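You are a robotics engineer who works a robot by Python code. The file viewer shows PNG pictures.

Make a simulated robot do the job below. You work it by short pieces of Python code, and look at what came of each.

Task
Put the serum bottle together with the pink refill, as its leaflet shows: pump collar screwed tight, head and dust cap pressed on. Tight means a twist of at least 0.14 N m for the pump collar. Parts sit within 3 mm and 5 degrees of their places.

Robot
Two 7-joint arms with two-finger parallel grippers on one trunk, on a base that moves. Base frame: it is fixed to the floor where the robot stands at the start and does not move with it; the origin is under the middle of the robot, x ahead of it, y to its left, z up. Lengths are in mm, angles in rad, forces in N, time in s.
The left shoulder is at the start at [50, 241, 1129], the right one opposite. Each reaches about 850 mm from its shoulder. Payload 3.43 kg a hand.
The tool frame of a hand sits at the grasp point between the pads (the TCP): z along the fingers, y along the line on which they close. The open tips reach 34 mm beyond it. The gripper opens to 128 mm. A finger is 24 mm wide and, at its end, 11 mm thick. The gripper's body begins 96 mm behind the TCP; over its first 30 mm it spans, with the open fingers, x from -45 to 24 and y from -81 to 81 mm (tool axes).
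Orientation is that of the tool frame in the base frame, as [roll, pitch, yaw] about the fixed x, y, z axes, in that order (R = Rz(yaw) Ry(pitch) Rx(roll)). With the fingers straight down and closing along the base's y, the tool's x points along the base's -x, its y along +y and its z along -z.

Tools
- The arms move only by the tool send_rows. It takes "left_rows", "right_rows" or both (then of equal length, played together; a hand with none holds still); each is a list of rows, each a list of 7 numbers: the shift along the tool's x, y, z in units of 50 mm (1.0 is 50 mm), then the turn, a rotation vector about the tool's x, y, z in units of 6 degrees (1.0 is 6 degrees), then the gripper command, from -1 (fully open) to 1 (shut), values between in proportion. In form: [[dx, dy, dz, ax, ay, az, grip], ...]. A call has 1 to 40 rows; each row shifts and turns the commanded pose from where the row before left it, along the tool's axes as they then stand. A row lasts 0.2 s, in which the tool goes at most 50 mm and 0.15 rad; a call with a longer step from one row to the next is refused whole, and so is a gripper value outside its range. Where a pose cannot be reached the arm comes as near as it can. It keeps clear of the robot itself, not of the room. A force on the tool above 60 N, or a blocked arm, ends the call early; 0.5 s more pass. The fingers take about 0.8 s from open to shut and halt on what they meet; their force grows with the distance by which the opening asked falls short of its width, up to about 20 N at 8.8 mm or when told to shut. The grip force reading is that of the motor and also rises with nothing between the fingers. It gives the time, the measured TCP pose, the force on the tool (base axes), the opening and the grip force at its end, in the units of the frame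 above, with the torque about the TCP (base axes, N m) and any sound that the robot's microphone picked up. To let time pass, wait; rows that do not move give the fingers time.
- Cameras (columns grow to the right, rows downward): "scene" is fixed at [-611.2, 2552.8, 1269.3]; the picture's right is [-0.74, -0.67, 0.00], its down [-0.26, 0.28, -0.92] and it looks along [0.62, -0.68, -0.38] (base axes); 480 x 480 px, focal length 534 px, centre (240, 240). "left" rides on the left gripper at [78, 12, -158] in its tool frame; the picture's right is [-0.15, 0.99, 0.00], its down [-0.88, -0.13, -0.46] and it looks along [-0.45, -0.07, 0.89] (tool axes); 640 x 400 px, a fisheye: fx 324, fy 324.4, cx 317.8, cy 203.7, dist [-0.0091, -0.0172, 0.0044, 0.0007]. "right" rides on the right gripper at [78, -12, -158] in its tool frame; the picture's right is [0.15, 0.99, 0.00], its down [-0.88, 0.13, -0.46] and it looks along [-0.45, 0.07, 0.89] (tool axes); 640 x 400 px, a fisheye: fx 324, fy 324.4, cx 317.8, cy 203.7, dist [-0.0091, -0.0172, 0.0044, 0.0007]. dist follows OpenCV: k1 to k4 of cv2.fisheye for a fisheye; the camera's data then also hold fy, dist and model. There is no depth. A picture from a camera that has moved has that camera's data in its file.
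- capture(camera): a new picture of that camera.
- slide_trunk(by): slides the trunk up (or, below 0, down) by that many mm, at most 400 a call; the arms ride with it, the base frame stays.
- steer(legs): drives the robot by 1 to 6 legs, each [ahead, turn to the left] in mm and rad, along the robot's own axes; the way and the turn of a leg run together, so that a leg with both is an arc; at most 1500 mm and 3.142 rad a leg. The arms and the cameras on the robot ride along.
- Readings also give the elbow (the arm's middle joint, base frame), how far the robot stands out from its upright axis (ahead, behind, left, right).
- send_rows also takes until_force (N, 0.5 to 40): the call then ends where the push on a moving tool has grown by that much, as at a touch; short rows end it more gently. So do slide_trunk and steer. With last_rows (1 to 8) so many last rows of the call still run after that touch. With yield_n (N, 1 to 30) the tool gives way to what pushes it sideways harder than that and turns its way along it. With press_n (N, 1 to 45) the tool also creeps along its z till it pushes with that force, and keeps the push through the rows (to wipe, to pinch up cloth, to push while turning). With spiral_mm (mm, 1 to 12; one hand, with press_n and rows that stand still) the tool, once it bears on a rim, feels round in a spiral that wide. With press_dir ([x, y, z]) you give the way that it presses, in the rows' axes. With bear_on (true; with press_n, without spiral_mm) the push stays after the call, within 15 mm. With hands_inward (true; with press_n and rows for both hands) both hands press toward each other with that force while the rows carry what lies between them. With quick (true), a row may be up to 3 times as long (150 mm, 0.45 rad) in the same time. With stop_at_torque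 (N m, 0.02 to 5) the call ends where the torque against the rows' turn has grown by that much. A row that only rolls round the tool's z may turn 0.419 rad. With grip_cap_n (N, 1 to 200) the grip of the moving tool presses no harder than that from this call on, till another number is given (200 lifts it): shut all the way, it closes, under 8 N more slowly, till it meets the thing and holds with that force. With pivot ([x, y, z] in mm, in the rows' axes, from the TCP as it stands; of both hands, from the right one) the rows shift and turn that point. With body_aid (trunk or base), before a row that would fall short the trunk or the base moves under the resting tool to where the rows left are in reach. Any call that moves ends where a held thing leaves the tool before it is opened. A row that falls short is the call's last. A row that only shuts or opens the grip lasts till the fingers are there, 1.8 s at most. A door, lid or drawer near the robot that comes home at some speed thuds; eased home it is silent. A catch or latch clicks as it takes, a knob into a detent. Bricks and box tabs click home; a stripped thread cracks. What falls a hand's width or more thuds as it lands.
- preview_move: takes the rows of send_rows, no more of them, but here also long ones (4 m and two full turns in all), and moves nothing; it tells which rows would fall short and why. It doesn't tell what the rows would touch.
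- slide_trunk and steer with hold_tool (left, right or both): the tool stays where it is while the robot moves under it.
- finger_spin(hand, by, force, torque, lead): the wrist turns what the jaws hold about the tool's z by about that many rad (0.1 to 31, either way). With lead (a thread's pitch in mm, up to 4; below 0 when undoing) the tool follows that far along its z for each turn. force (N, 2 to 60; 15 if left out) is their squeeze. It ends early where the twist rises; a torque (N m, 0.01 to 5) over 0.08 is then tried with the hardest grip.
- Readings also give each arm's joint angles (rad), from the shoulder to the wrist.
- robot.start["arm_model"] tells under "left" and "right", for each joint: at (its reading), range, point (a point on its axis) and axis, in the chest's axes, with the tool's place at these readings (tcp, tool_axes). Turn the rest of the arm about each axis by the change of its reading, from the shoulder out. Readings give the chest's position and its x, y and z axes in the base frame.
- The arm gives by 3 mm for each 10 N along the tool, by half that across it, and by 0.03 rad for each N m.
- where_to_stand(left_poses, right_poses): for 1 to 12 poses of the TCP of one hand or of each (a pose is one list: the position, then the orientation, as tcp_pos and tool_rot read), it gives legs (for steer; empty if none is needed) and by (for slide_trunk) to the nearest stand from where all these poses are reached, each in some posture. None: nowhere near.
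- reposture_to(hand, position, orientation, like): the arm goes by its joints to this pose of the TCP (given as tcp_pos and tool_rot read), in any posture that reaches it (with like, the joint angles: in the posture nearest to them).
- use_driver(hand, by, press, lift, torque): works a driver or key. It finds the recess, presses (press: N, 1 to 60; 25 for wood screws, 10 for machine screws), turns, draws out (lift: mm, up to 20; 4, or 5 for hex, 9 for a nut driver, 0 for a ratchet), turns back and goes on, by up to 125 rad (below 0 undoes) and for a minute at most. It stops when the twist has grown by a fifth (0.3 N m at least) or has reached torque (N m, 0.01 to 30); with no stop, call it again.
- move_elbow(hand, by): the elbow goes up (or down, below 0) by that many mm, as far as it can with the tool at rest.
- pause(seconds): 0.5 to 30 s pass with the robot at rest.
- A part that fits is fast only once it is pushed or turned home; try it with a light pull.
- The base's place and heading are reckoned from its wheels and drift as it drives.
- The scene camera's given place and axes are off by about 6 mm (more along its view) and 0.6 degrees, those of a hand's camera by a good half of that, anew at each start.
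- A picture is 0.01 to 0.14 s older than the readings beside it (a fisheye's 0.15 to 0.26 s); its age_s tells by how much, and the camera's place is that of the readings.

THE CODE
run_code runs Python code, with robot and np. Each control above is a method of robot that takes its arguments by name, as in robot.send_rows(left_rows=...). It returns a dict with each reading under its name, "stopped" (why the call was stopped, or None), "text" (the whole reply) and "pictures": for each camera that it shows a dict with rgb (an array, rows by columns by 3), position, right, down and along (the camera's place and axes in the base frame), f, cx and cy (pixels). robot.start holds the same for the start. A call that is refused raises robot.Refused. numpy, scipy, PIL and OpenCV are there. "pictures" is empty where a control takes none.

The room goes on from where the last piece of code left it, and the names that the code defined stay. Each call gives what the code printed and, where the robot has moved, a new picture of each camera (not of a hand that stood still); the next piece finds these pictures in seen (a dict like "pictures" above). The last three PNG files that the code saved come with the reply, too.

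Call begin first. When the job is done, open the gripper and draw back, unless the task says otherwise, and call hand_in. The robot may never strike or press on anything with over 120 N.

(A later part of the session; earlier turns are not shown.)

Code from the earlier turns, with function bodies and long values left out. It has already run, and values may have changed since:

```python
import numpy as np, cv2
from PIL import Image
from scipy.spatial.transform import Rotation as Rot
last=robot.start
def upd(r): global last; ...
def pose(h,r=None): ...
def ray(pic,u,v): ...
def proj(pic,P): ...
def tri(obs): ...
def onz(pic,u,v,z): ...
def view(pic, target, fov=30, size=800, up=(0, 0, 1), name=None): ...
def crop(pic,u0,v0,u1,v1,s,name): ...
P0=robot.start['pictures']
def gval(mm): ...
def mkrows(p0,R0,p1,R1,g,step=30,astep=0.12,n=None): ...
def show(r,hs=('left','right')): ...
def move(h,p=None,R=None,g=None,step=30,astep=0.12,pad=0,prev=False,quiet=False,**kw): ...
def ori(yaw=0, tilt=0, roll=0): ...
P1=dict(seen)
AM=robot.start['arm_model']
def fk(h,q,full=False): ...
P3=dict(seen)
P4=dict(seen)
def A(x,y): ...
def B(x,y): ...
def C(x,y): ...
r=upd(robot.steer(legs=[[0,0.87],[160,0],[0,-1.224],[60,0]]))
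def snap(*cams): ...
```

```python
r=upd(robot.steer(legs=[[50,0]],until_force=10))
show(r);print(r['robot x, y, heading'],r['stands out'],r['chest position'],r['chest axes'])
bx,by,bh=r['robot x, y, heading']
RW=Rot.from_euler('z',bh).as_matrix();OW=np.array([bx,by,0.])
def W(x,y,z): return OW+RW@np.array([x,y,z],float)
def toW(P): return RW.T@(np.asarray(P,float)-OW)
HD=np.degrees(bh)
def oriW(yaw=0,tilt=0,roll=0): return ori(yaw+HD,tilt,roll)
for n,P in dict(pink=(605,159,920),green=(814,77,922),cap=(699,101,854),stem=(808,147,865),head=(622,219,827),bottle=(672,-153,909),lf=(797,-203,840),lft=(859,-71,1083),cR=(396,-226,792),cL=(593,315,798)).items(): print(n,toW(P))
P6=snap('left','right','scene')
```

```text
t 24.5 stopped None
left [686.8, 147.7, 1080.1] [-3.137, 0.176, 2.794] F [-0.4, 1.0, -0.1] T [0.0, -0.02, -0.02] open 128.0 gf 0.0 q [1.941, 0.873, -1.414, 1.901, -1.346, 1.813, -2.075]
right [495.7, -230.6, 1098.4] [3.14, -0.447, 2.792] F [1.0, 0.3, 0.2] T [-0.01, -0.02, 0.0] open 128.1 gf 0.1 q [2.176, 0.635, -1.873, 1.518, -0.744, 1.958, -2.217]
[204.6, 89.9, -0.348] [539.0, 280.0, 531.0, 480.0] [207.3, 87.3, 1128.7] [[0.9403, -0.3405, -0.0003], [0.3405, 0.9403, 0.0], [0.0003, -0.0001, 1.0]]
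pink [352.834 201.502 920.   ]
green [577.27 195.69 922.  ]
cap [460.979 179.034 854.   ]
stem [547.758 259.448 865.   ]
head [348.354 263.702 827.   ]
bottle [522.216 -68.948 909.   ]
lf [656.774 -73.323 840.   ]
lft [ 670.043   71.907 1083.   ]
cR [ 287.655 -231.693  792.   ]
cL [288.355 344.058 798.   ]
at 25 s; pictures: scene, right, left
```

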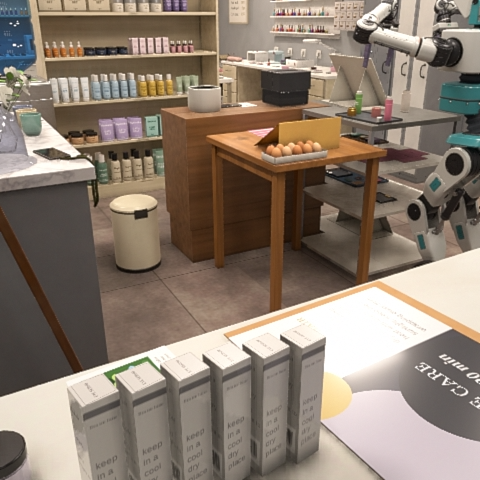

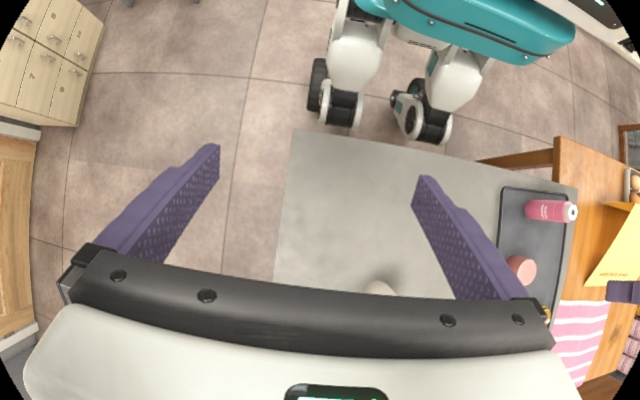

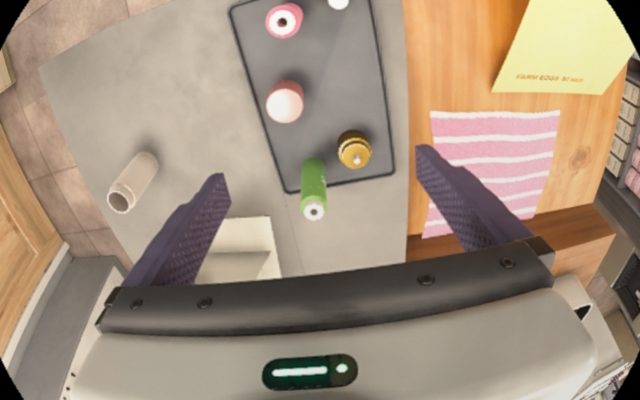

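```python
def mv(h,p=None,yaw=0,tilt=0,roll=0,**kw):
    return move(h,W(*p),oriW(yaw,tilt,roll),**kw)
def shot(h):
    r=upd(robot.pause(seconds=0.5))
    c=robot.capture(camera=h);pic=dict(c['pictures'][h])
    pic['tcp'],pic['Rt']=pose(h,c if h+'_tcp_pos' in c else r);pic['hand']=h
    pic['q']=r[h+'_joint angles'];pic['open']=r[h+'_opening']
    return pic
LC=[]
for p,y,t in [((400,200,1030),0,15),((370,200,1010),-35,10),((420,230,1020),45,10),((400,230,1020),90,0)]:
    r=mv('left',p,y,t)
    if r['stopped']:break
    LC.append(shot('left'))
def sheet(pics,name,cols=2):
    ims=[p['rgb'] for p in pics]
    while len(ims)%cols: ims.append(np.zeros_like(ims[0]))
    Image.fromarray(np.vstack([np.hstack(ims[i:i+cols]) for i in range(0,len(ims),cols)])).save(name)
sheet(LC,'a.png')
for p in LC: print(p['Rt'].T@(p['position']-p['tcp']),p['Rt'].T@p['along'],p['Rt'].T@p['right'])
```

```text
t 26.1 stopped None
left [649.9, 141.4, 1028.9] [-3.14, 0.257, 2.796] F [0.4, -0.3, 1.1] T [0.01, 0.0, 0.02] open 128.0 gf 0.1 q [1.871, 0.93, -1.431, 2.176, -1.45, 1.696, -1.883]
t 28.1 stopped None
left [620.5, 149.3, 1010.6] [3.136, 0.181, 2.179] F [0.0, 0.1, 0.0] T [-0.03, 0.02, 0.0] open 128.0 gf 0.1 q [1.798, 1.021, -1.395, 2.229, -1.358, 1.642, -2.519]
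t 31.5 stopped None
left [678.1, 164.3, 1018.7] [-3.139, 0.17, -2.703] F [0.7, 0.1, 0.1] T [0.01, 0.0, 0.02] open 128.0 gf 0.1 q [1.895, 0.878, -1.536, 2.002, -1.424, 1.798, -1.234]
t 33.9 stopped None
left [657.9, 170.3, 1021.4] [-3.139, 0.001, -1.915] F [0.7, 0.1, 0.4] T [0.05, -0.04, -0.03] open 128.0 gf 0.1 q [1.899, 0.937, -1.541, 1.976, -1.274, 1.765, -0.499]
[  77.664   11.082 -159.458] [-0.45  -0.069  0.89 ] [-0.146  0.989  0.003]
[  78.449   12.848 -158.222] [-0.453 -0.067  0.889] [-0.145  0.989  0.001]
[  77.087   11.836 -159.465] [-0.45  -0.067  0.891] [-0.146  0.989  0.001]
[  77.93     9.254 -158.593] [-0.452 -0.066  0.889] [-0.146  0.989 -0.001]
at 34 s; pictures: scene, left, a.png
```

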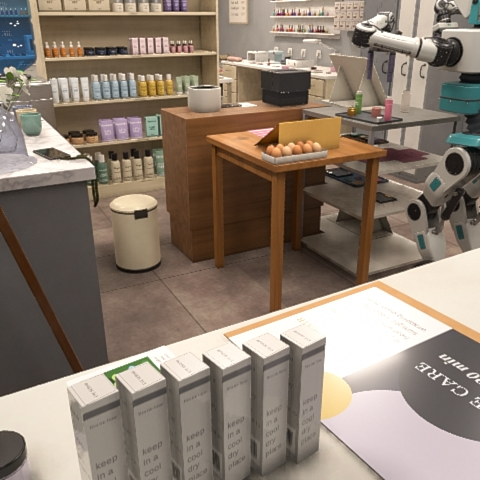

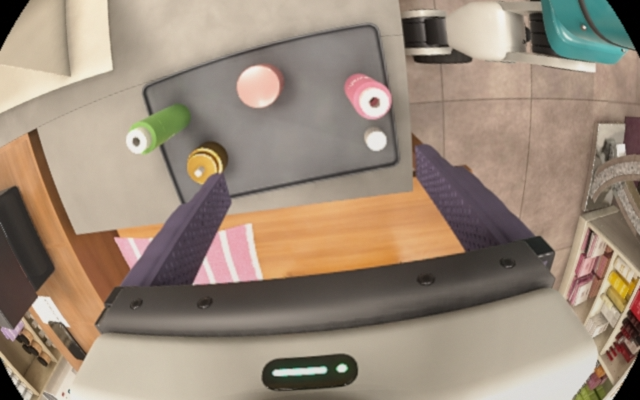

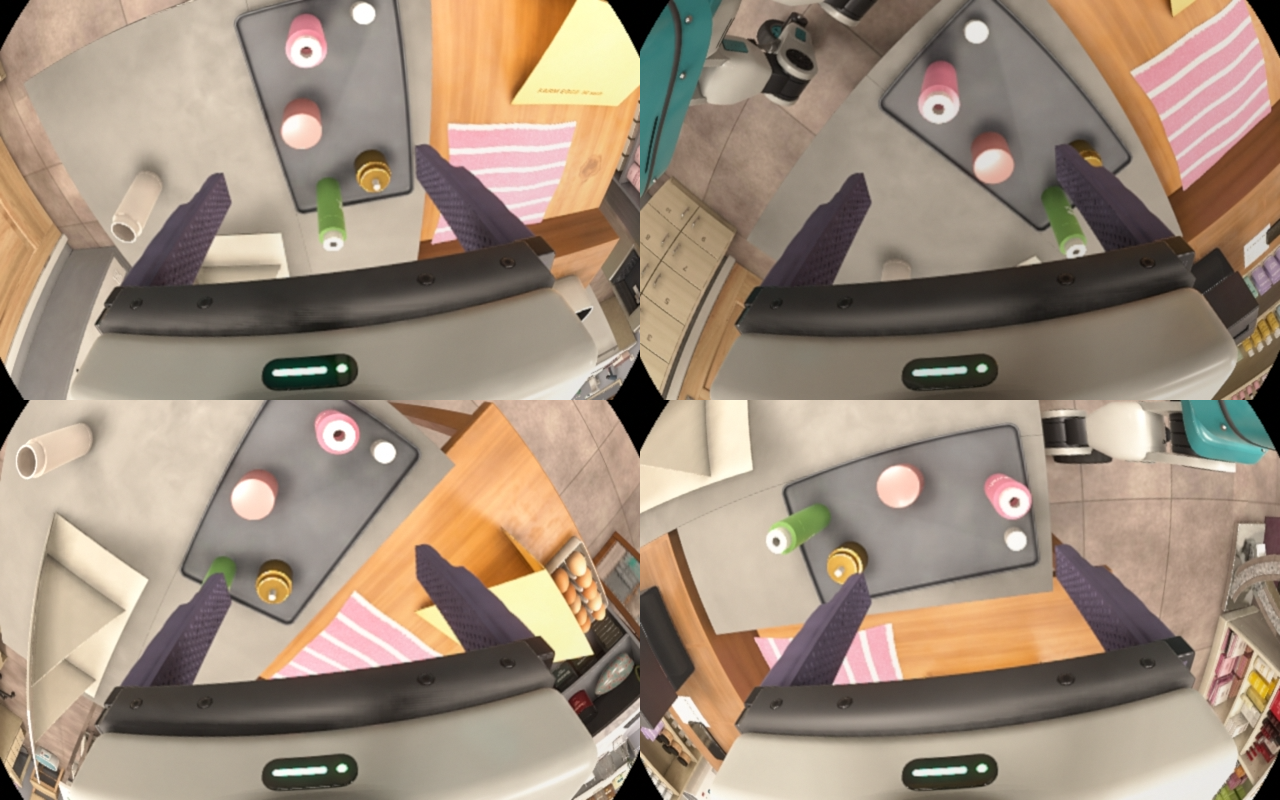

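```python
for p,y,t in [((400,230,1000),135,0),((380,210,990),180,0),((480,240,1000),180,0),((360,200,985),135,0),((355,200,985),90,0),((480,230,1000),90,0),((355,200,985),45,0),((355,200,985),0,0)]:
    r=mv('left',p,y,t,quiet=True)
    print(toW(r['left_tcp_pos']),r['left_joint angles'],r['stopped'])
    if r['stopped']:break
    LC.append(shot('left'))
sheet(LC[4:8],'a.png');sheet(LC[8:12],'b.png')
```

```text
[399.547 229.617 999.3  ] [1.904, 0.946, -1.616, 1.995, -1.297, 1.7, 0.278] None
[381.419 210.382 988.8  ] [1.946, 0.929, -1.672, 2.08, -1.279, 1.632, 1.147] None
[ 478.985  241.414 1001.1  ] [1.909, 0.812, -1.695, 1.66, -1.328, 1.676, 0.848] None
[359.941 199.506 986.2  ] [1.913, 0.922, -1.62, 2.149, -1.274, 1.646, 0.445] None
[356.139 199.722 985.2  ] [1.855, 0.934, -1.555, 2.171, -1.293, 1.674, -0.323] None
[480.77  228.871 999.5  ] [1.819, 0.789, -1.581, 1.653, -1.374, 1.724, -0.696] None
[353.808 200.578 985.   ] [1.819, 0.932, -1.515, 2.18, -1.306, 1.7, -1.086] None
[354.525 199.775 984.9  ] [1.752, 0.934, -1.45, 2.176, -1.326, 1.721, -1.876] None
at 53 s; pictures: scene, left, a.png, b.png
```

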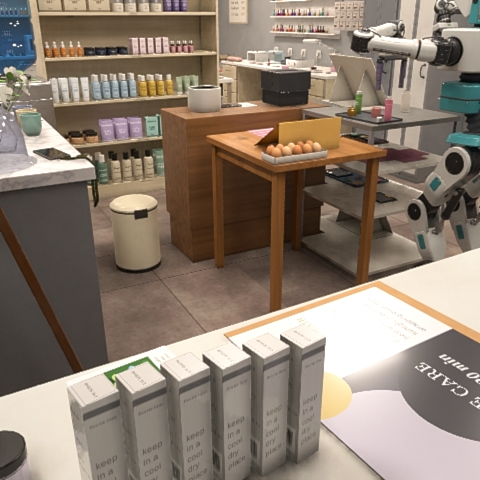

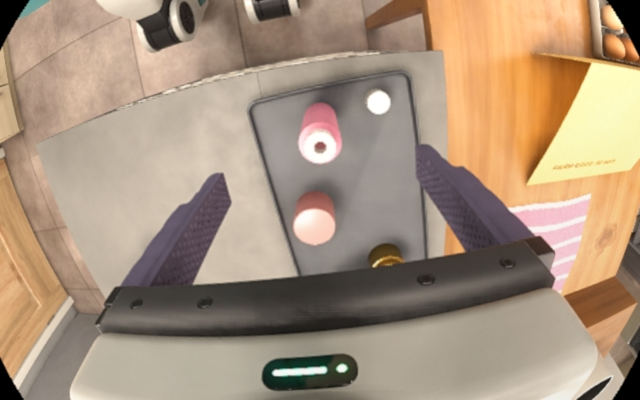

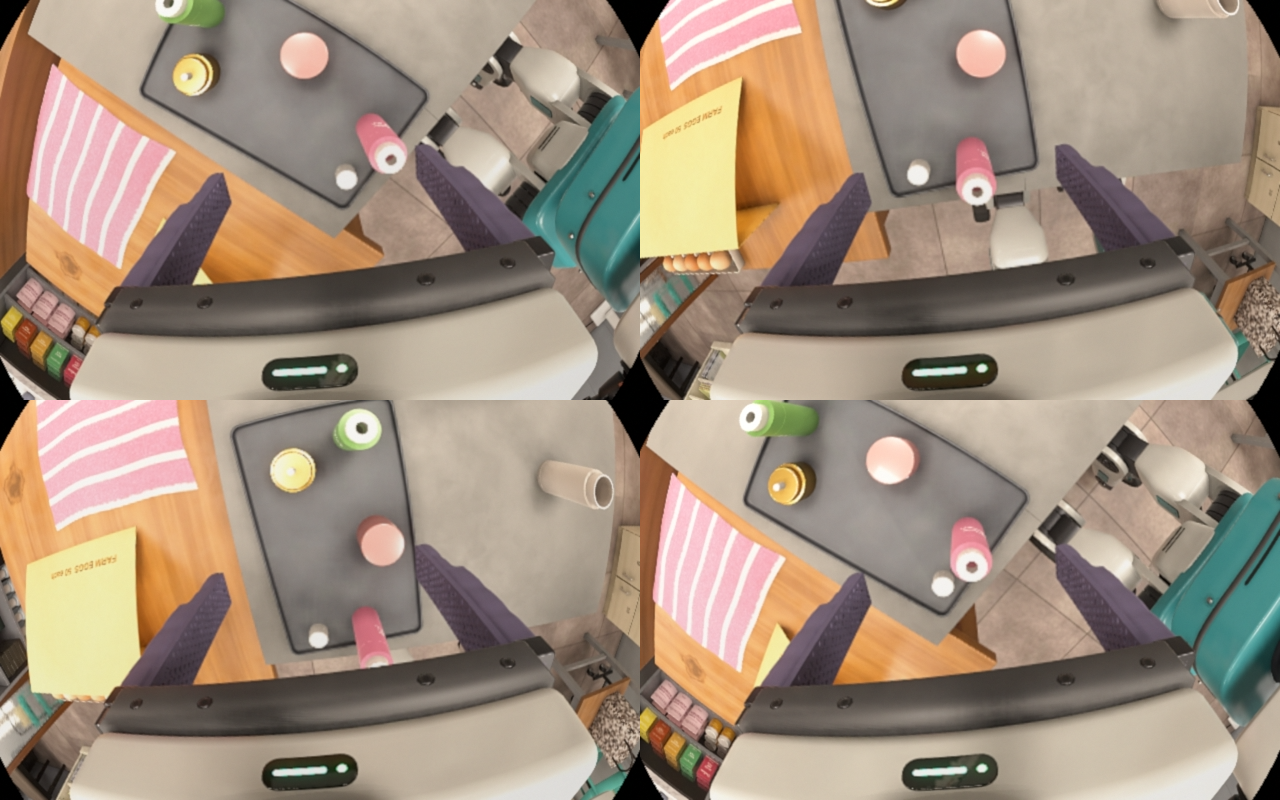

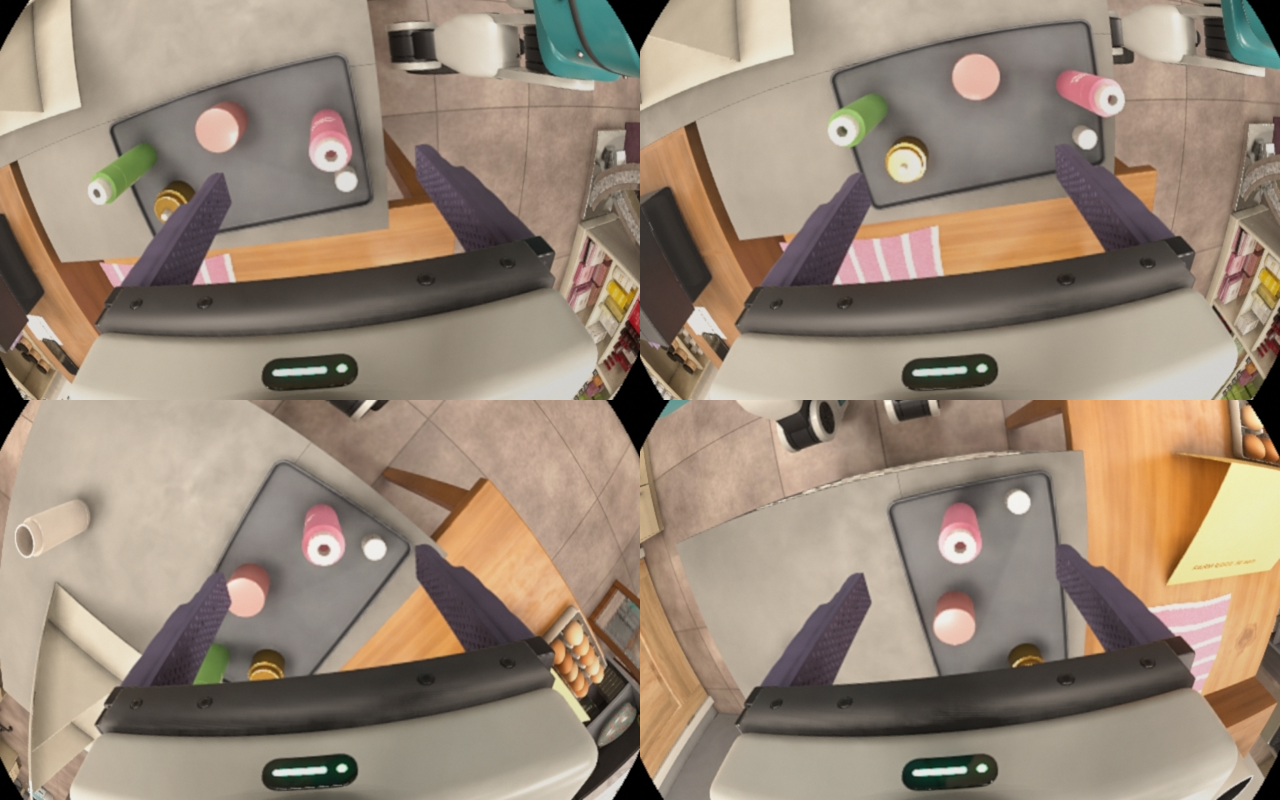

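```python
from scipy import ndimage as ndi
from scipy.optimize import least_squares
def blob(pic,u,v,dark=True,rad=11,S=6,frac=0.5):
    u0,v0=int(round(u))-rad,int(round(v))-rad
    if u0<0 or v0<0: 
        im=np.pad(pic['rgb'],((30,30),(30,30),(0,0)),mode='edge')[v0+30:v0+2*rad+31,u0+30:u0+2*rad+31]
    else: im=pic['rgb'][v0:v0+2*rad+1,u0:u0+2*rad+1]
    g=cv2.resize(im.astype(np.float32).min(2),None,fx=S,fy=S,interpolation=cv2.INTER_CUBIC)
    c=rad*S+S//2;w=g[c-2*S:c+2*S+1,c-2*S:c+2*S+1]
    if dark:
        iy,ix=np.unravel_index(w.argmin(),w.shape);lo=np.percentile(w,10);hi=np.percentile(g,85);m=g<lo+(hi-lo)*frac
    else:
        iy,ix=2*S,2*S;hi=np.median(w);m=g>hi-22
    lab,n=ndi.label(m);l=lab[iy+c-2*S,ix+c-2*S]
    ys,xs=np.nonzero(lab==l)
    return u0+(xs.mean()+.5)/S-.5,v0+(ys.mean()+.5)/S-.5,2*np.sqrt(len(xs)/np.pi)/S
man={'pink':{0:(306,51),1:(298,109),2:(340,35),3:(374,102),4:(390,159),5:(336,190),7:(332,167),8:(331,155),9:(472,99),10:(324,149),11:(320,147)},
'green':{0:(333,244),1:(436,252),3:(135,141),4:(165,6),6:(361,28),7:(110,17),8:(97,193),9:(204,130)},
'head':{0:(363,13),1:(336,32),2:(384,52),3:(375,140),4:(346,179),5:(277,174),6:(318,238),7:(302,185),8:(346,181),9:(446,139),10:(374,149),11:(378,102)}}
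obsL=[]
for n,d in man.items():
    for i,(u,v) in d.items():
        b=blob(LC[i],u,v,dark=n!='head',rad=16 if n=='head' else 10);obsL.append((n,i,b[0],b[1]));print(n,i,np.array(b))
NOM={'left':(np.array([78,12,-158.]),),'right':(np.array([78,-12,-158.]),)}
def Rc(pic): return np.stack([pic['right'],pic['down'],pic['along']],1)
def corr(pic,x):
    q=dict(pic);R=Rc(pic);q['position']=pic['position']+R@x[:3];R=R@Rot.from_rotvec(x[3:6]).as_matrix()
    q['right'],q['down'],q['along']=R.T;return q
names=list(man)
def res(x):
    out=[]
    for n,i,u,v in obsL:
        k=names.index(n);out+=list(proj(corr(LC[i],x),x[6+3*k:9+3*k])-[u,v])
    return np.r_[out,x[:3]/10,x[3:6]/0.02]
x0=np.r_[np.zeros(6),W(353,201,920),W(577,196,922),W(348,264,827)]
s=least_squares(res,x0,loss='soft_l1');print(s.x[:3],np.degrees(s.x[3:6]),[toW(s.x[6+3*k:9+3*k]) for k in range(3)])
for o,e in zip(obsL,s.fun[:-6].reshape(-1,2)): print(o[:2],e)
```

```text
pink 0 [305.856  51.625  11.24 ]
pink 1 [297.966 108.767  10.87 ]
pink 2 [338.81   35.108  11.145]
pink 3 [374.145 101.943  10.218]
pink 4 [390.655 159.336  10.096]
pink 5 [336.801 191.541  10.122]
pink 7 [331.471 166.647  11.089]
pink 8 [330.605 155.539  11.387]
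pink 9 [471.891  99.528   9.705]
pink 10 [323.552 149.584  11.677]
pink 11 [319.735 146.967  11.337]
green 0 [332.921 244.015   5.329]
green 1 [435.73  251.614   5.154]
green 3 [135.764 141.25    7.772]
green 4 [168.211   1.115  11.79 ]
green 6 [361.339  27.692  11.481]
green 7 [110.012  16.859   9.386]
green 8 [ 96.366 192.988   7.21 ]
green 9 [201.582 131.021   9.815]
head 0 [363.468  13.323  20.691]
head 1 [336.166  31.775  21.475]
head 2 [384.264  52.255  20.061]
head 3 [376.029 140.552  18.279]
head 4 [346.109 179.35   18.357]
head 5 [277.333 174.6    18.941]
head 6 [318.062 239.417  15.694]
head 7 [302.284 186.309  19.134]
head 8 [345.864 181.223  19.145]
head 9 [447.02  139.033  17.79 ]
head 10 [374.606 149.173  19.93 ]
head 11 [378.389 102.355  21.379]
[-1.452  1.465 -3.582] [ 0.277 -0.057  0.442] [array([348.646, 200.918, 912.976]), array([572.764, 195.355, 913.653]), array([337.194, 263.185, 821.679])]
('pink', 0) [-0.06   0.237]
('pink', 1) [-0.446 -0.969]
('pink', 2) [0.191 0.312]
('pink', 3) [1.434 0.368]
('pink', 4) [ 0.842 -1.172]
('pink', 5) [-1.33 -0.26]
('pink', 7) [-0.081 -0.697]
('pink', 8) [0.816 0.191]
('pink', 9) [-0.178 -0.207]
('pink', 10) [0.133 1.138]
('pink', 11) [-1.062  0.677]
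('green', 0) [0.102 0.412]
('green', 1) [-0.185 -0.339]
('green', 3) [0.921 0.122]
('green', 4) [-0.17 -0.57]
('green', 6) [-0.153  0.373]
('green', 7) [-0.16  -0.565]
('green', 8) [0.258 0.203]
('green', 9) [-0.294  0.048]
('head', 0) [-0.214  0.257]
('head', 1) [-0.308 -0.858]
('head', 2) [0.09  0.279]
('head', 3) [0.922 0.227]
('head', 4) [ 0.427 -0.575]
('head', 5) [-1.042 -0.094]
('head', 6) [ 0.013 -0.002]
('head', 7) [ 0.011 -0.615]
('head', 8) [0.706 0.136]
('head', 9) [-0.224 -0.038]
('head', 10) [0.148 0.771]
('head', 11) [-0.957  0.618]
at 53 s; pictures: none, as the robot has not moved
```

```python
mp=np.mean([p['Rt'].T@(p['position']-p['tcp']) for p in LC],0)
mR=Rot.from_matrix([p['Rt'].T@Rc(p) for p in LC]).mean().as_matrix()
print(mp,mR)
for p in LC: print(p['Rt'].T@(p['position']-p['tcp'])-mp, np.degrees(Rot.from_matrix(mR.T@p['Rt'].T@Rc(p)).as_rotvec()),p['age_s'])
def withpose(pic,t,R):
    q=dict(pic);q['position']=t+R@mp;q['right'],q['down'],q['along']=(R@mR).T;return q
def fitset(PS):
    def res(x):
        out=[]
        for n,i,u,v in obsL:
            k=names.index(n);out+=list(proj(corr(PS[i],x),x[6+3*k:9+3*k])-[u,v])
        return np.r_[out,x[:3]/10,x[3:6]/0.02]
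    s=least_squares(res,x0);print('rms',np.sqrt(np.mean(s.fun[:-6]**2)),s.x[:3],np.degrees(s.x[3:6]),[toW(s.x[6+3*k:9+3*k]) for k in range(3)])
fitset(LC)
fitset([withpose(p,p['tcp'],p['Rt']) for p in LC])
def fkW(h,q):
    P,R=fk(h,q);return OW+RW@P+[0,0,1129],RW@R
fitset([withpose(p,*fkW('left',p['q'])) for p in LC])
for i in range(4):
    r=robot.pause(seconds=0.5);c=robot.capture(camera='left');print(r['left_tcp_pos'],r['left_tool_rot'],r['left_joint angles'],r['chest position'],c['pictures']['left']['position'],blob(c['pictures']['left'],320,147))
print(c['text'])
```

```text
[  77.487   11.355 -159.001] [[-0.146 -0.88  -0.451]
 [ 0.989 -0.13  -0.067]
 [ 0.001 -0.456  0.89 ]]
[ 0.177 -0.273 -0.457] [ 0.053 -0.107 -0.048] 0.222
[0.962 1.493 0.779] [-0.105 -0.    -0.037] 0.239
[-0.401  0.482 -0.464] [ 0.106 -0.038 -0.018] 0.222
[ 0.443 -2.101  0.408] [-0.053  0.078  0.045] 0.239
[-0.693 -1.356  0.663] [ 0.013 -0.043 -0.047] 0.222
[-0.061  1.461 -1.31 ] [ 0.02  -0.03  -0.077] 0.238
[ 1.208  1.107 -0.171] [-0.017 -0.003 -0.002] 0.221
[ 1.153 -0.786 -0.482] [-0.074  0.018  0.047] 0.238
[-0.754 -1.133  0.164] [ 0.059  0.054 -0.069] 0.221
[-0.591  0.106  0.482] [-0.057  0.037 -0.017] 0.221
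[-0.4   -0.113  1.295] [ 0.026 -0.044  0.148] 0.238
[-1.043  1.113 -0.908] [0.03  0.076 0.075] 0.221
rms 0.5704314710664287 [-1.543  1.438 -3.73 ] [ 0.271 -0.046  0.459] [array([348.653, 200.897, 912.941]), array([572.859, 195.309, 913.662]), array([337.193, 263.193, 821.687])]
rms 0.6145649559072273 [-0.98   5.063 -9.143] [ 0.399 -0.058  0.303] [array([347.791, 200.634, 919.323]), array([572.204, 195.566, 919.519]), array([336.161, 263.002, 827.153])]
rms 0.37348770751192123 [-1.352  3.362 -9.539] [0.149 0.022 0.229] [array([345.312, 202.266, 918.069]), array([570.429, 197.163, 919.45 ]), array([333.669, 264.686, 827.156])]
[606.0, 156.8, 984.9] [-3.137, 0.001, 2.792] [1.752, 0.935, -1.45, 2.176, -1.326, 1.721, -1.876] [206.0, 87.8, 1131.0] [ 539.   195.6 1144.8] (np.float64(319.6675220601477), np.float64(146.89186025571763), np.float64(11.44252885147914))
[606.0, 156.8, 985.0] [-3.137, 0.001, 2.792] [1.752, 0.935, -1.45, 2.176, -1.326, 1.721, -1.876] [206.0, 87.8, 1131.0] [ 539.   195.6 1144.8] (np.float64(319.6933495320374), np.float64(146.93021058315335), np.float64(11.445619338733733))
[606.0, 156.8, 985.0] [-3.137, 0.001, 2.79] [1.752, 0.935, -1.45, 2.176, -1.326, 1.721, -1.876] [206.0, 87.8, 1131.0] [ 539.   195.6 1144.8] (np.float64(319.7321705426357), np.float64(146.9295257637939), np.float64(11.36966057346263))
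[606.0, 156.8, 985.0] [-3.137, 0.001, 2.79] [1.752, 0.935, -1.45, 2.176, -1.326, 1.721, -1.876] [206.0, 87.8, 1131.0] [ 539.   195.6 1144.8] (np.float64(319.74291266575216), np.float64(146.91428898033837), np.float64(11.35409634909072))
taken
at 55 s; pictures: scene
```

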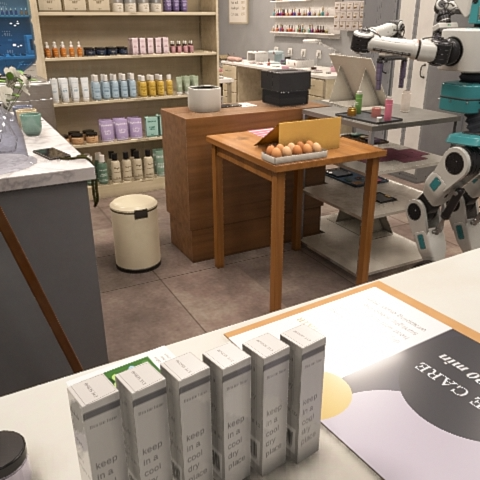

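```python
def ik(h,pW,R,q0,w=0.0):
    rng=np.array(AM[h]['range']);Pt=np.array(pW)-[0,0,1129];Rt=RW.T@R
    def f(q):
        P,Rq=fk(h,q);return np.r_[(P-Pt),200*Rot.from_matrix(Rt.T@Rq).as_rotvec(),0.3*(q-q0)]
    s=least_squares(f,np.clip(q0,rng[:,0]+.06,rng[:,1]-.06),bounds=(rng[:,0]+.05,rng[:,1]-.05))
    return s.x,np.linalg.norm(s.fun[:6])
rs=np.random.RandomState(0)
def sols(h,p,R,n=25):
    rng=np.array(AM[h]['range']);out=[]
    for i in range(n):
        q,e=ik(h,p,R,rs.uniform(rng[:,0],rng[:,1]))
        if e<1:
            el=fk(h,q,True)[2][3]+[0,0,1129];out.append((np.min(np.minimum(q-rng[:,0],rng[:,1]-q)),q,el))
    out.sort(key=lambda t:-t[0])
    for m,q,el in out[:8]: print(round(m,2),q,el)
    return out
print('pick');S1=sols('right',(520,-69,850),oriW(30,75,180))
print('work');S2=sols('right',(410,0,850),oriW(50,75,180))
print(last['right_joint angles'])
```

```text
pick
0.47 [ 0.995  0.826 -1.686  2.039 -0.52  -0.77  -1.438] [ 237.142 -455.644 1004.683]
0.47 [ 0.546  0.779 -1.156  2.039 -0.358 -0.63  -1.894] [ 178.26 -445.78  933.65]
0.47 [ 0.555  0.781 -1.166  2.039 -0.363 -0.632 -1.883] [ 179.552 -446.357  935.113]
0.47 [ 0.373  0.705 -0.943  2.039 -0.238 -0.585 -2.148] [ 150.882 -429.688  903.691]
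0.47 [ 0.301  0.661 -0.851  2.039 -0.17  -0.57  -2.28 ] [ 138.07  -419.467  890.388]
0.36 [-0.098 -0.041 -0.17   2.039  0.5   -0.741  2.604] [  39.491 -224.926  818.94 ]
0.35 [-0.1   -0.053 -0.163  2.039  0.504 -0.747  2.589] [  38.956 -221.626  819.148]
0.32 [ 1.459  0.681 -2.249  2.039 -0.573 -0.97  -1.016] [ 297.605 -424.324 1088.672]
work
0.31 [ 1.099  0.817 -1.932  2.201 -0.703 -0.668 -1.371] [ 247.797 -454.428 1020.036]
0.31 [ 0.921  0.849 -1.733  2.201 -0.625 -0.589 -1.542] [ 222.855 -460.878  993.633]
0.31 [-0.255  0.103 -0.305  2.201 -2.365  0.818 -0.729] [  -9.406 -267.04   825.18 ]
0.31 [ 0.313  0.772 -1.052  2.201 -0.071 -0.427 -2.401] [ 131.7   -444.87   909.206]
0.31 [ 0.26   0.748 -0.99   2.201  0.01  -0.426 -2.514] [ 121.934 -439.708  901.212]
0.31 [-0.295 -0.044 -0.22   2.201  0.795 -0.929  2.269] [ -21.107 -223.144  827.122]
0.3 [ 0.842  0.856 -1.645  2.201  2.56   0.559  1.518] [ 211.878 -462.095  982.5  ]
0.24 [-0.317 -0.159 -0.159  2.201 -2.346  1.015 -0.975] [ -26.334 -188.943  832.416]
[2.173, 0.637, -1.874, 1.525, -0.747, 1.951, -2.217]
at 55 s; pictures: none, as the robot has not moved
```

```python
def eul(R): return [float(x) for x in Rot.from_matrix(R).as_euler('xyz')]
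pt=(430,-170,1050);Rr=oriW(30,55,180)
q,e=ik('right',pt,Rr,np.array([1.4,0.8,-1.7,2.0,-0.5,-0.3,-1.44]));print(q,e)
q0=np.array(last['right_joint angles'])
for s_ in np.linspace(0,1,6): 
    P,R_,pts,_=fk('right',q0+(q-q0)*s_,True);print(P+[0,0,1129],pts[3]+[0,0,1129],pts[5]+[0,0,1129])
```

```text
[ 2.09   1.313 -1.827  2.463  1.246 -0.883 -2.336] 13.433066666381663
[ 379.358 -200.322 1096.505] [ 268.092 -410.163 1271.685] [ 480.726 -201.013 1309.625]
[ 355.771  -75.346 1125.37 ] [ 249.403 -443.685 1254.313] [ 450.764 -222.351 1283.678]
[ 377.129  -12.152 1212.312] [ 226.595 -473.524 1235.296] [ 414.941 -240.371 1259.028]
[ 444.781  -30.323 1253.196] [ 200.025 -499.137 1215.108] [ 373.973 -254.787 1235.927]
[ 490.715  -96.013 1187.253] [ 170.136 -520.059 1194.229] [ 328.625 -265.365 1214.508]
[ 438.75  -171.173 1052.506] [ 137.444 -535.907 1173.138] [ 279.695 -271.91  1194.807]
at 55 s; pictures: none, as the robot has not moved
```

```python
pt=(530,-260,1020);Rr=oriW(10,65,180)
q,e=ik('right',pt,Rr,np.array([1.4,0.8,-1.7,2.0,-0.5,-0.8,-1.44]));print(q,e)
for s_ in np.linspace(0,1,9): 
    P,R_,pts,_=fk('right',q0+(q-q0)*s_,True);print(P+[0,0,1129],pts[3]+[0,0,1129],pts[5]+[0,0,1129])
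```

```text
[ 1.641  1.34  -1.684  2.339  0.517 -0.885 -1.896] 0.0016019667733968865
[ 379.358 -200.322 1096.505] [ 268.092 -410.163 1271.685] [ 480.726 -201.013 1309.625]
[ 378.598 -127.744 1080.201] [ 263.319 -432.262 1249.24 ] [ 472.47  -218.061 1276.993]
[ 387.465  -67.03  1096.048] [ 254.913 -452.911 1227.246] [ 460.001 -233.889 1246.356]
[ 413.384  -32.269 1128.276] [ 242.992 -471.95  1206.252] [ 443.703 -248.404 1218.068]
[ 455.316  -30.328 1156.712] [ 227.757 -489.232 1186.782] [ 423.98  -261.498 1192.412]
[ 503.426  -60.398 1163.747] [ 209.487 -504.621 1169.324] [ 401.252 -273.052 1169.612]
[ 542.046 -115.561 1140.175] [ 188.534 -517.998 1154.318] [ 375.948 -282.936 1149.837]
[ 554.779 -185.603 1088.075] [ 165.316 -529.258 1142.146] [ 348.508 -291.017 1133.198]
[ 530.    -260.    1019.999] [ 140.301 -538.311 1133.121] [ 319.374 -297.162 1119.757]
at 55 s; pictures: none, as the robot has not moved
```

```python
r=upd(robot.reposture_to(hand='right',position=[float(x) for x in W(*pt)],orientation=eul(Rr),like=[float(x) for x in q]))
show(r);print(r['chest position'])
RC=[shot('right')]
```

```text
t 58.8 stopped None
left [606.2, 156.7, 985.4] [-3.137, 0.001, 2.79] F [-0.1, 0.0, -0.6] T [-0.01, 0.01, 0.04] open 128.0 gf 0.0 q [1.78, 0.932, -1.459, 2.168, -1.306, 1.724, -1.88]
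right [614.3, -334.5, 1020.0] [3.133, -1.134, -0.165] F [-0.3, -0.5, -0.3] T [0.02, -0.02, 0.0] open 128.1 gf 0.1 q [1.635, 1.34, -1.662, 2.349, 0.532, -0.901, -1.908]
[206.6, 86.9, 1124.7]
at 59 s; pictures: scene, right
```

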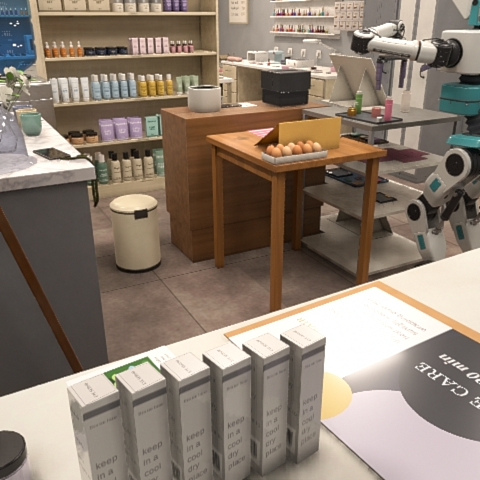

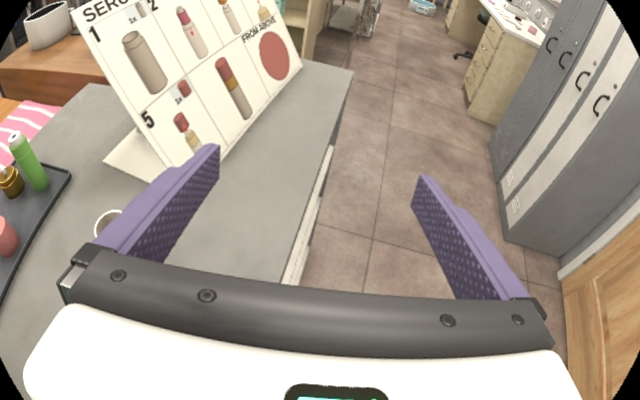

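```python
for p,y,t in [((540,-220,960),45,75),((500,-170,930),65,75),((455,-120,900),35,75),((445,-70,880),5,75)]:
    pr=mv('right',p,y,t,180,prev=True)
    if 'every row' not in pr['text']: break
    r=mv('right',p,y,t,180)
    if r['stopped']:break
    RC.append(shot('right'))
sheet(RC[1:],'a.png')
```

```text
every row is in reach
t 61.1 stopped None
right [637.0, -300.8, 960.2] [3.139, -1.313, 0.434] F [0.4, 0.2, 0.0] T [-0.02, 0.01, 0.03] open 128.1 gf 0.1 q [1.667, 1.328, -2.033, 1.979, 0.545, 0.14, -2.279]
every row is in reach
t 62.6 stopped None
right [615.4, -241.3, 930.2] [-3.132, -1.306, 0.783] F [-0.6, 0.6, -0.2] T [-0.03, 0.04, -0.02] open 128.1 gf 0.0 q [1.754, 1.178, -2.239, 1.847, 0.316, 0.499, -2.138]
every row is in reach
t 65.0 stopped None
right [592.7, -178.0, 899.8] [-3.135, -1.303, 0.254] F [-0.6, 0.3, -0.6] T [-0.01, 0.0, 0.04] open 128.1 gf 0.1 q [0.0, 0.852, -0.504, 2.349, 0.211, -0.543, -2.604]
every row is in reach
t 67.5 stopped None
right [598.3, -129.2, 879.5] [-3.127, -1.315, -0.275] F [0.4, -0.5, -0.6] T [-0.01, 0.02, -0.03] open 128.1 gf 0.2 q [-0.038, 0.293, -0.857, 2.269, -0.803, -1.103, -2.248]
at 68 s; pictures: scene, right, a.png
```

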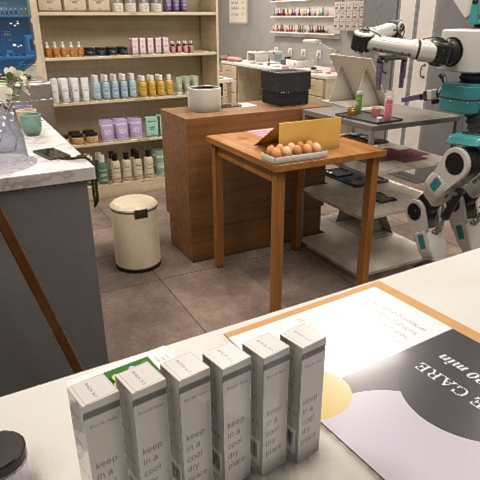

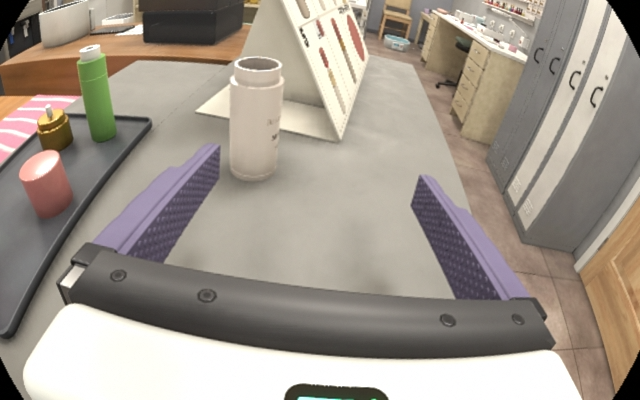

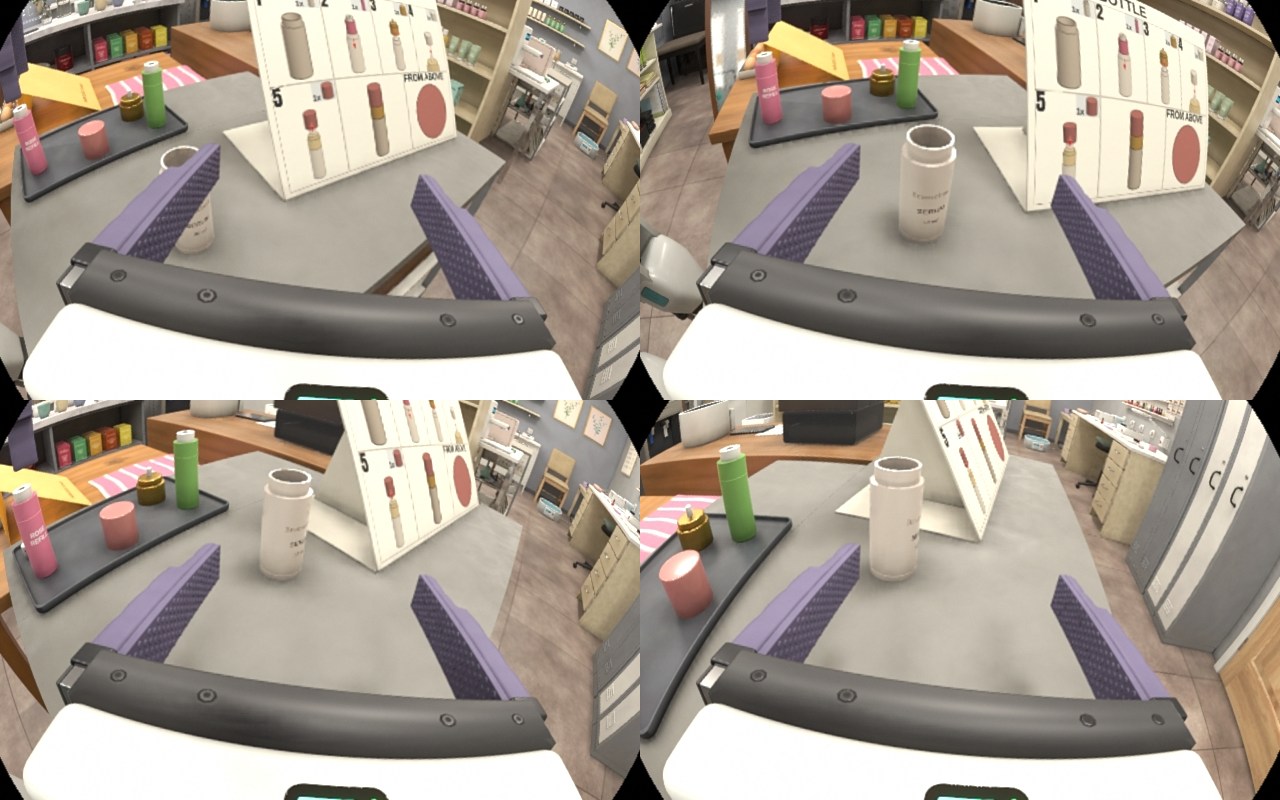

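```python
print(tri([(RC[2],289,137),(RC[3],289,76),(RC[4],258,65)]))
Pb=tri([(RC[2],289,137),(RC[3],289,76),(RC[4],258,65)])[0];print(toW(Pb))
vs=[view(p,Pb-[0,0,45],32,600) for p in RC[2:5]]
sheet(vs,'a.png',3)
vs2=[view(RC[3],W(548,259,835),14,600),view(RC[3],W(461,179,835),16,600),view(RC[3],W(349,201,865),28,600),view(RC[4],W(548,259,835),14,600),view(RC[4],W(461,179,835),16,600),view(RC[2],W(349,201,865),22,600)]
sheet(vs2,'b.png',3)
v=view(RC[1],RC[1]['position']+ray(RC[1],350,80)[1]*300,45,1000,name='c.png')
print(toW(last['right_elbow']))
```

```text
(array([ 705.63 , -112.096,  905.892]), [26.7, 13.6, 14.9])
[539.881 -19.027 905.892]
[  54.068 -315.898  829.   ]
at 68 s; pictures: a.png, b.png, c.png
```

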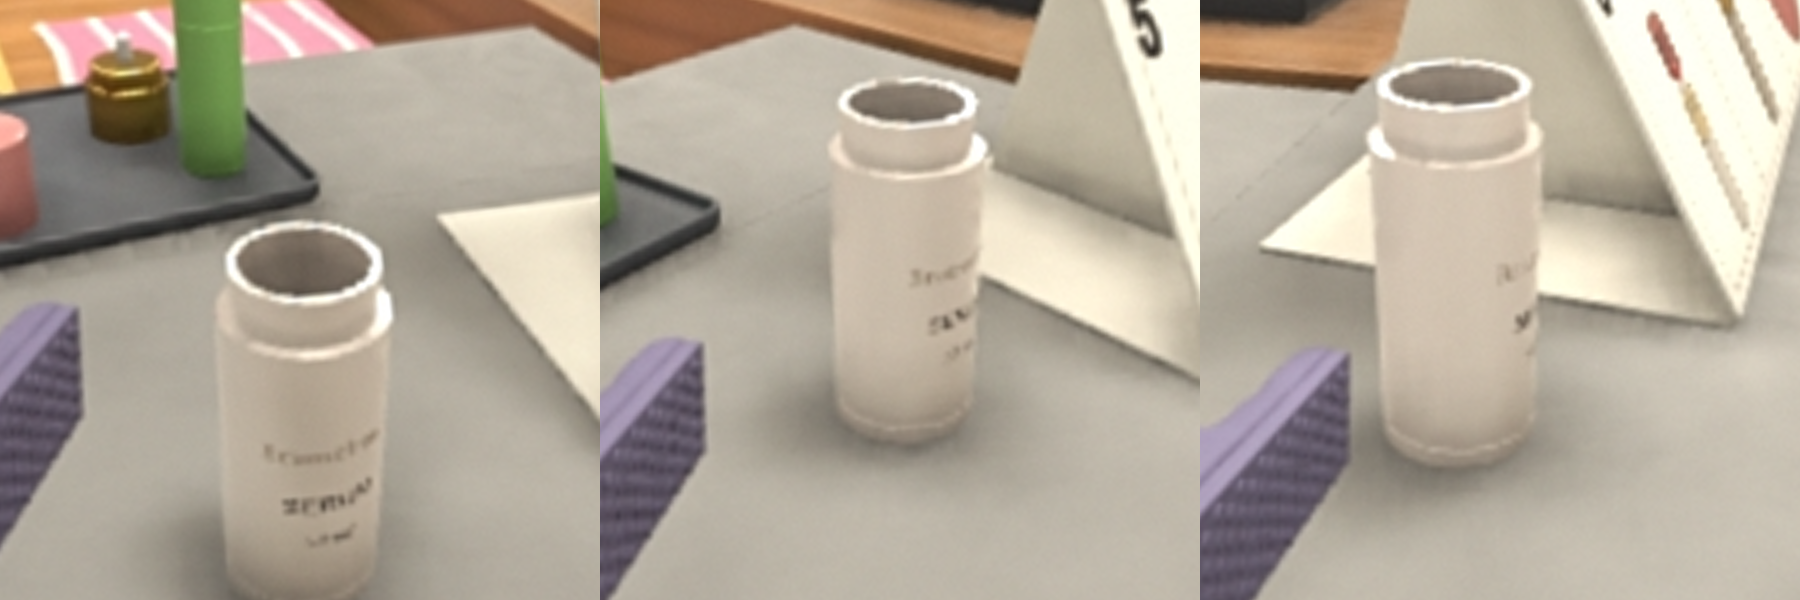

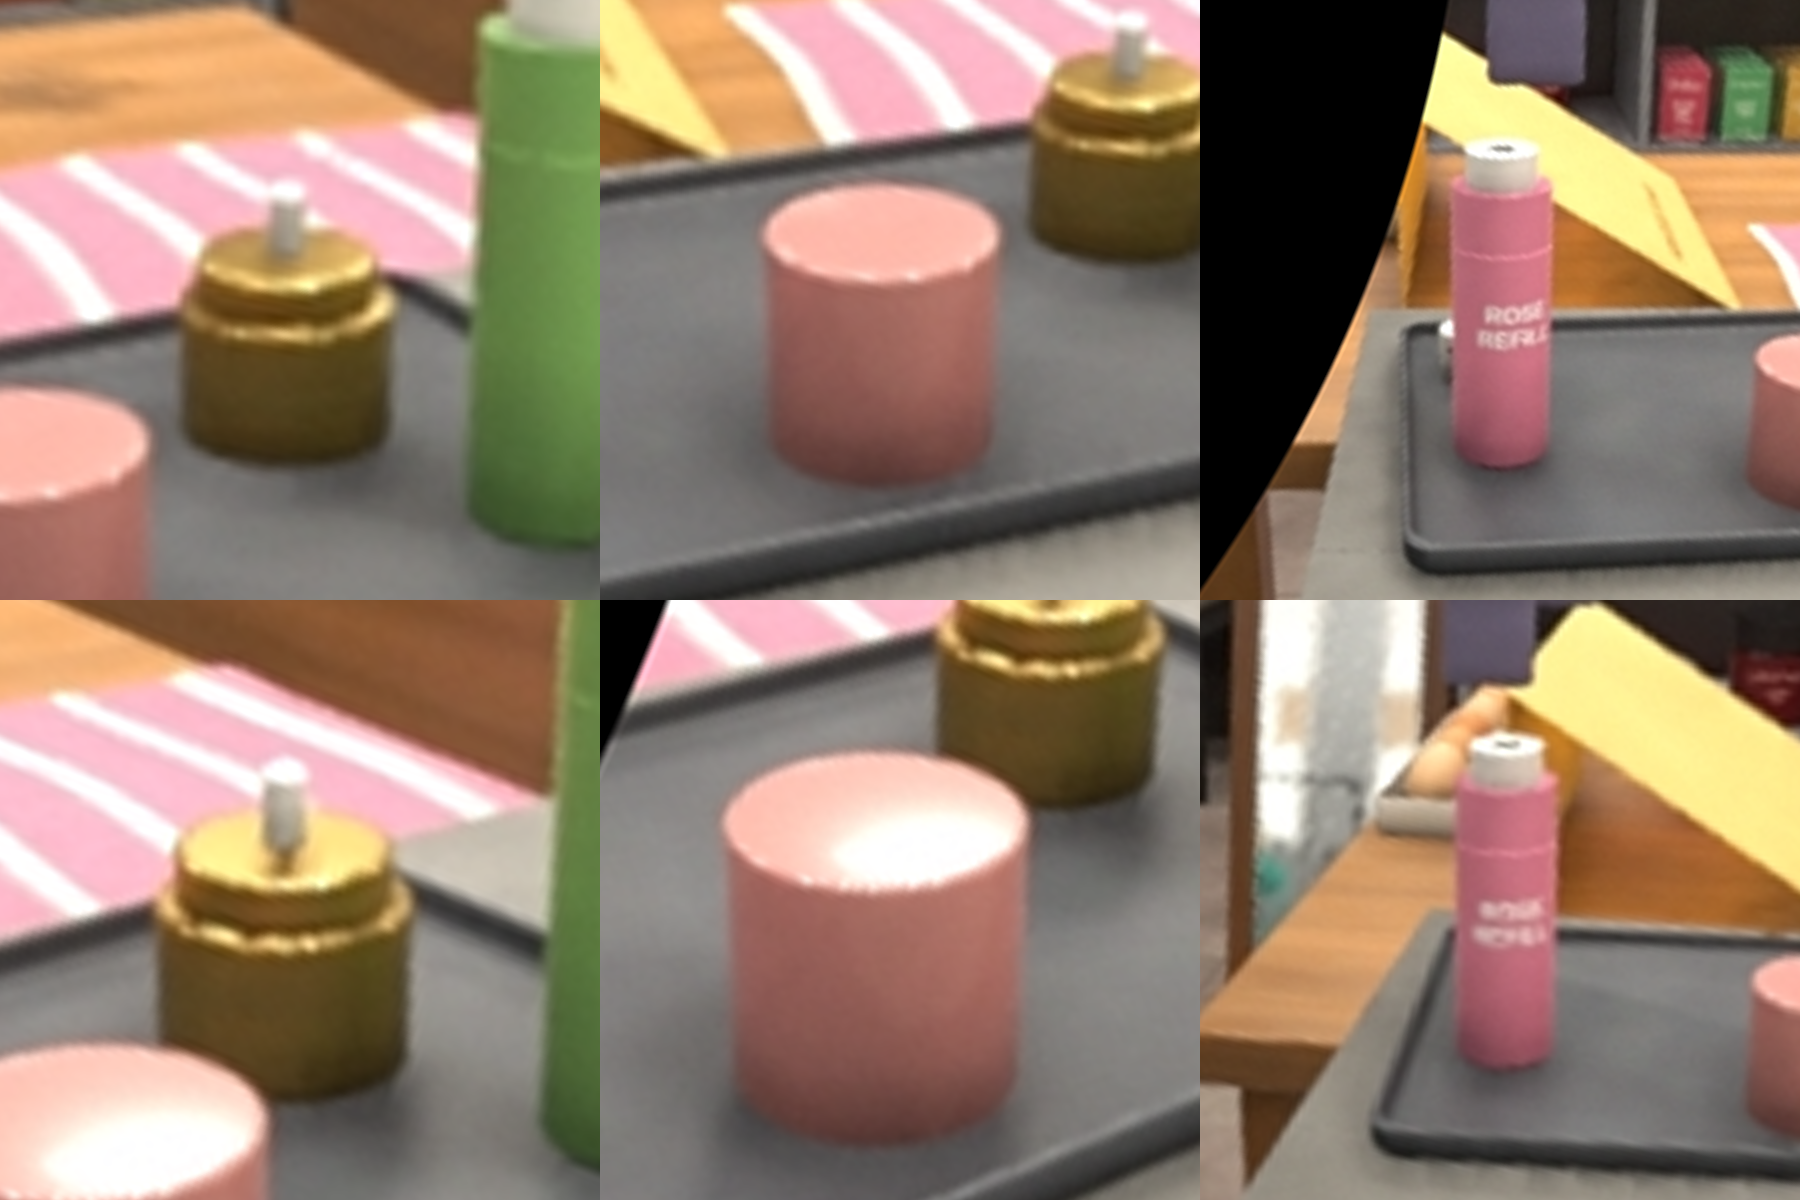

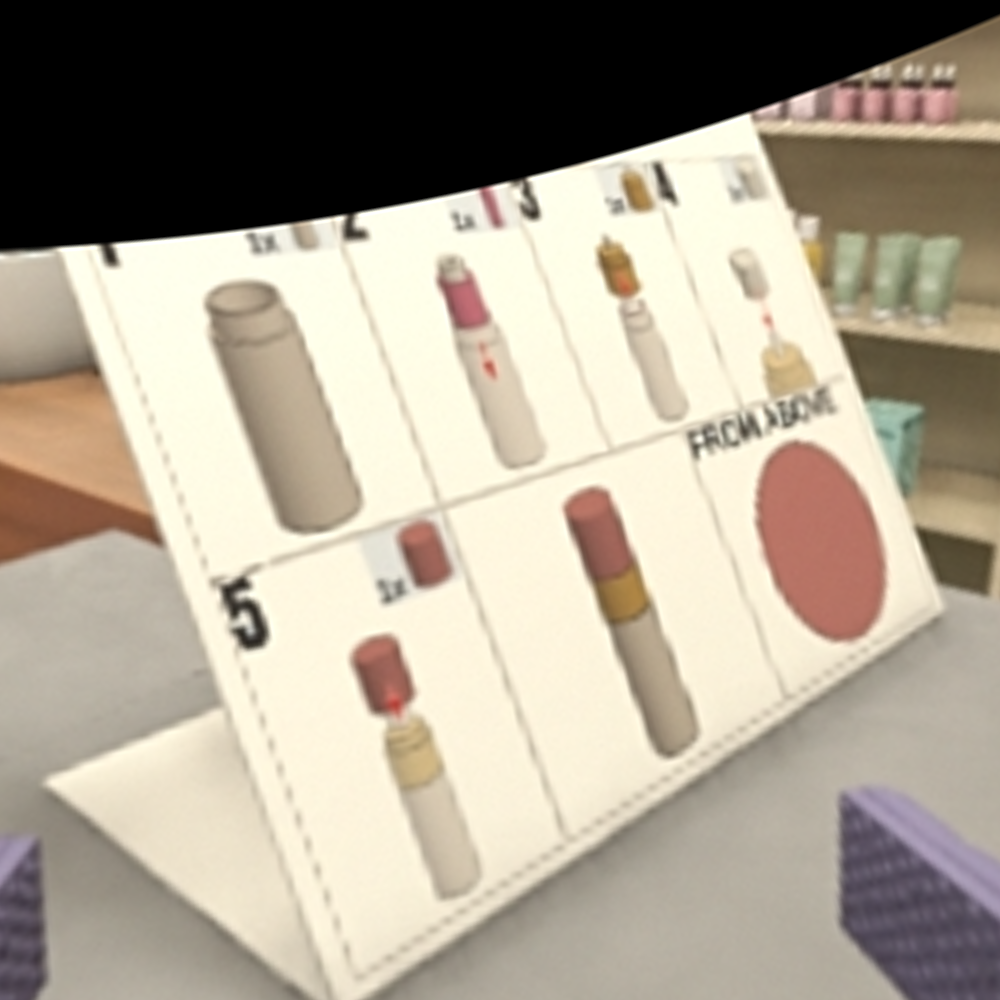

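```python
P,e=tri([(LC[6],603,90),(LC[2],29,59),(LC[10],24,140),(LC[0],124,231)]);print(toW(P),e)
for p in RC: print(toW(p['tcp']),toW(p['position']),p['Rt'].T@(p['position']-p['tcp']),proj(p,P),proj(p,W(572.8,195.3,915)),proj(p,W(348.6,201,915)))
print(toW(tri([(RC[3],289,76),(RC[4],258,65)])[0]),tri([(RC[3],289,76),(RC[4],258,65)])[1])
r=mv('left',(400,130,1030),0,12)
pl=shot('left');print(proj(pl,P))
```

```text
[518.539 -69.925 901.833] [2.8, 3.1, 1.0, 1.9]
[ 530.023 -259.083 1020.   ] [ 418.985 -267.344 1157.3  ] [  77.594  -10.944 -158.457] [111.442 231.281] [ 13.247 139.654] [-70.605 260.833]
[ 539.306 -219.866  960.1  ] [ 436.256 -305.863 1075.1  ] [  77.106  -11.377 -158.636] [181.223 163.65 ] [149.992  65.714] [ 19.352 110.715]
[ 499.343 -171.282  930.4  ] [ 435.135 -286.058 1047.3  ] [  78.641  -10.816 -157.036] [286.861 143.017] [268.659  43.57 ] [122.498  57.077]
[ 456.118 -118.988  899.8  ] [ 341.182 -184.83  1016.3  ] [  77.734  -11.993 -157.897] [317.224 125.471] [184.437  33.966] [21.097 91.33 ]
[444.109 -71.22  879.8  ] [310.607 -70.929 994.7  ] [  77.474  -12.064 -157.725] [334.274 105.956] [89.069 50.523] [-81.933 180.466]
[562.763  -1.925 909.082] [0.6, 0.6]
t 69.4 stopped None
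left [626.0, 75.1, 1031.2] [-3.139, 0.207, 2.791] F [0.3, 0.7, -0.5] T [-0.04, -0.02, 0.0] open 128.0 gf 0.1 q [1.855, 0.682, -1.426, 2.072, -1.424, 1.709, -1.738]
[166.524 230.064]
at 70 s; pictures: scene, left
```

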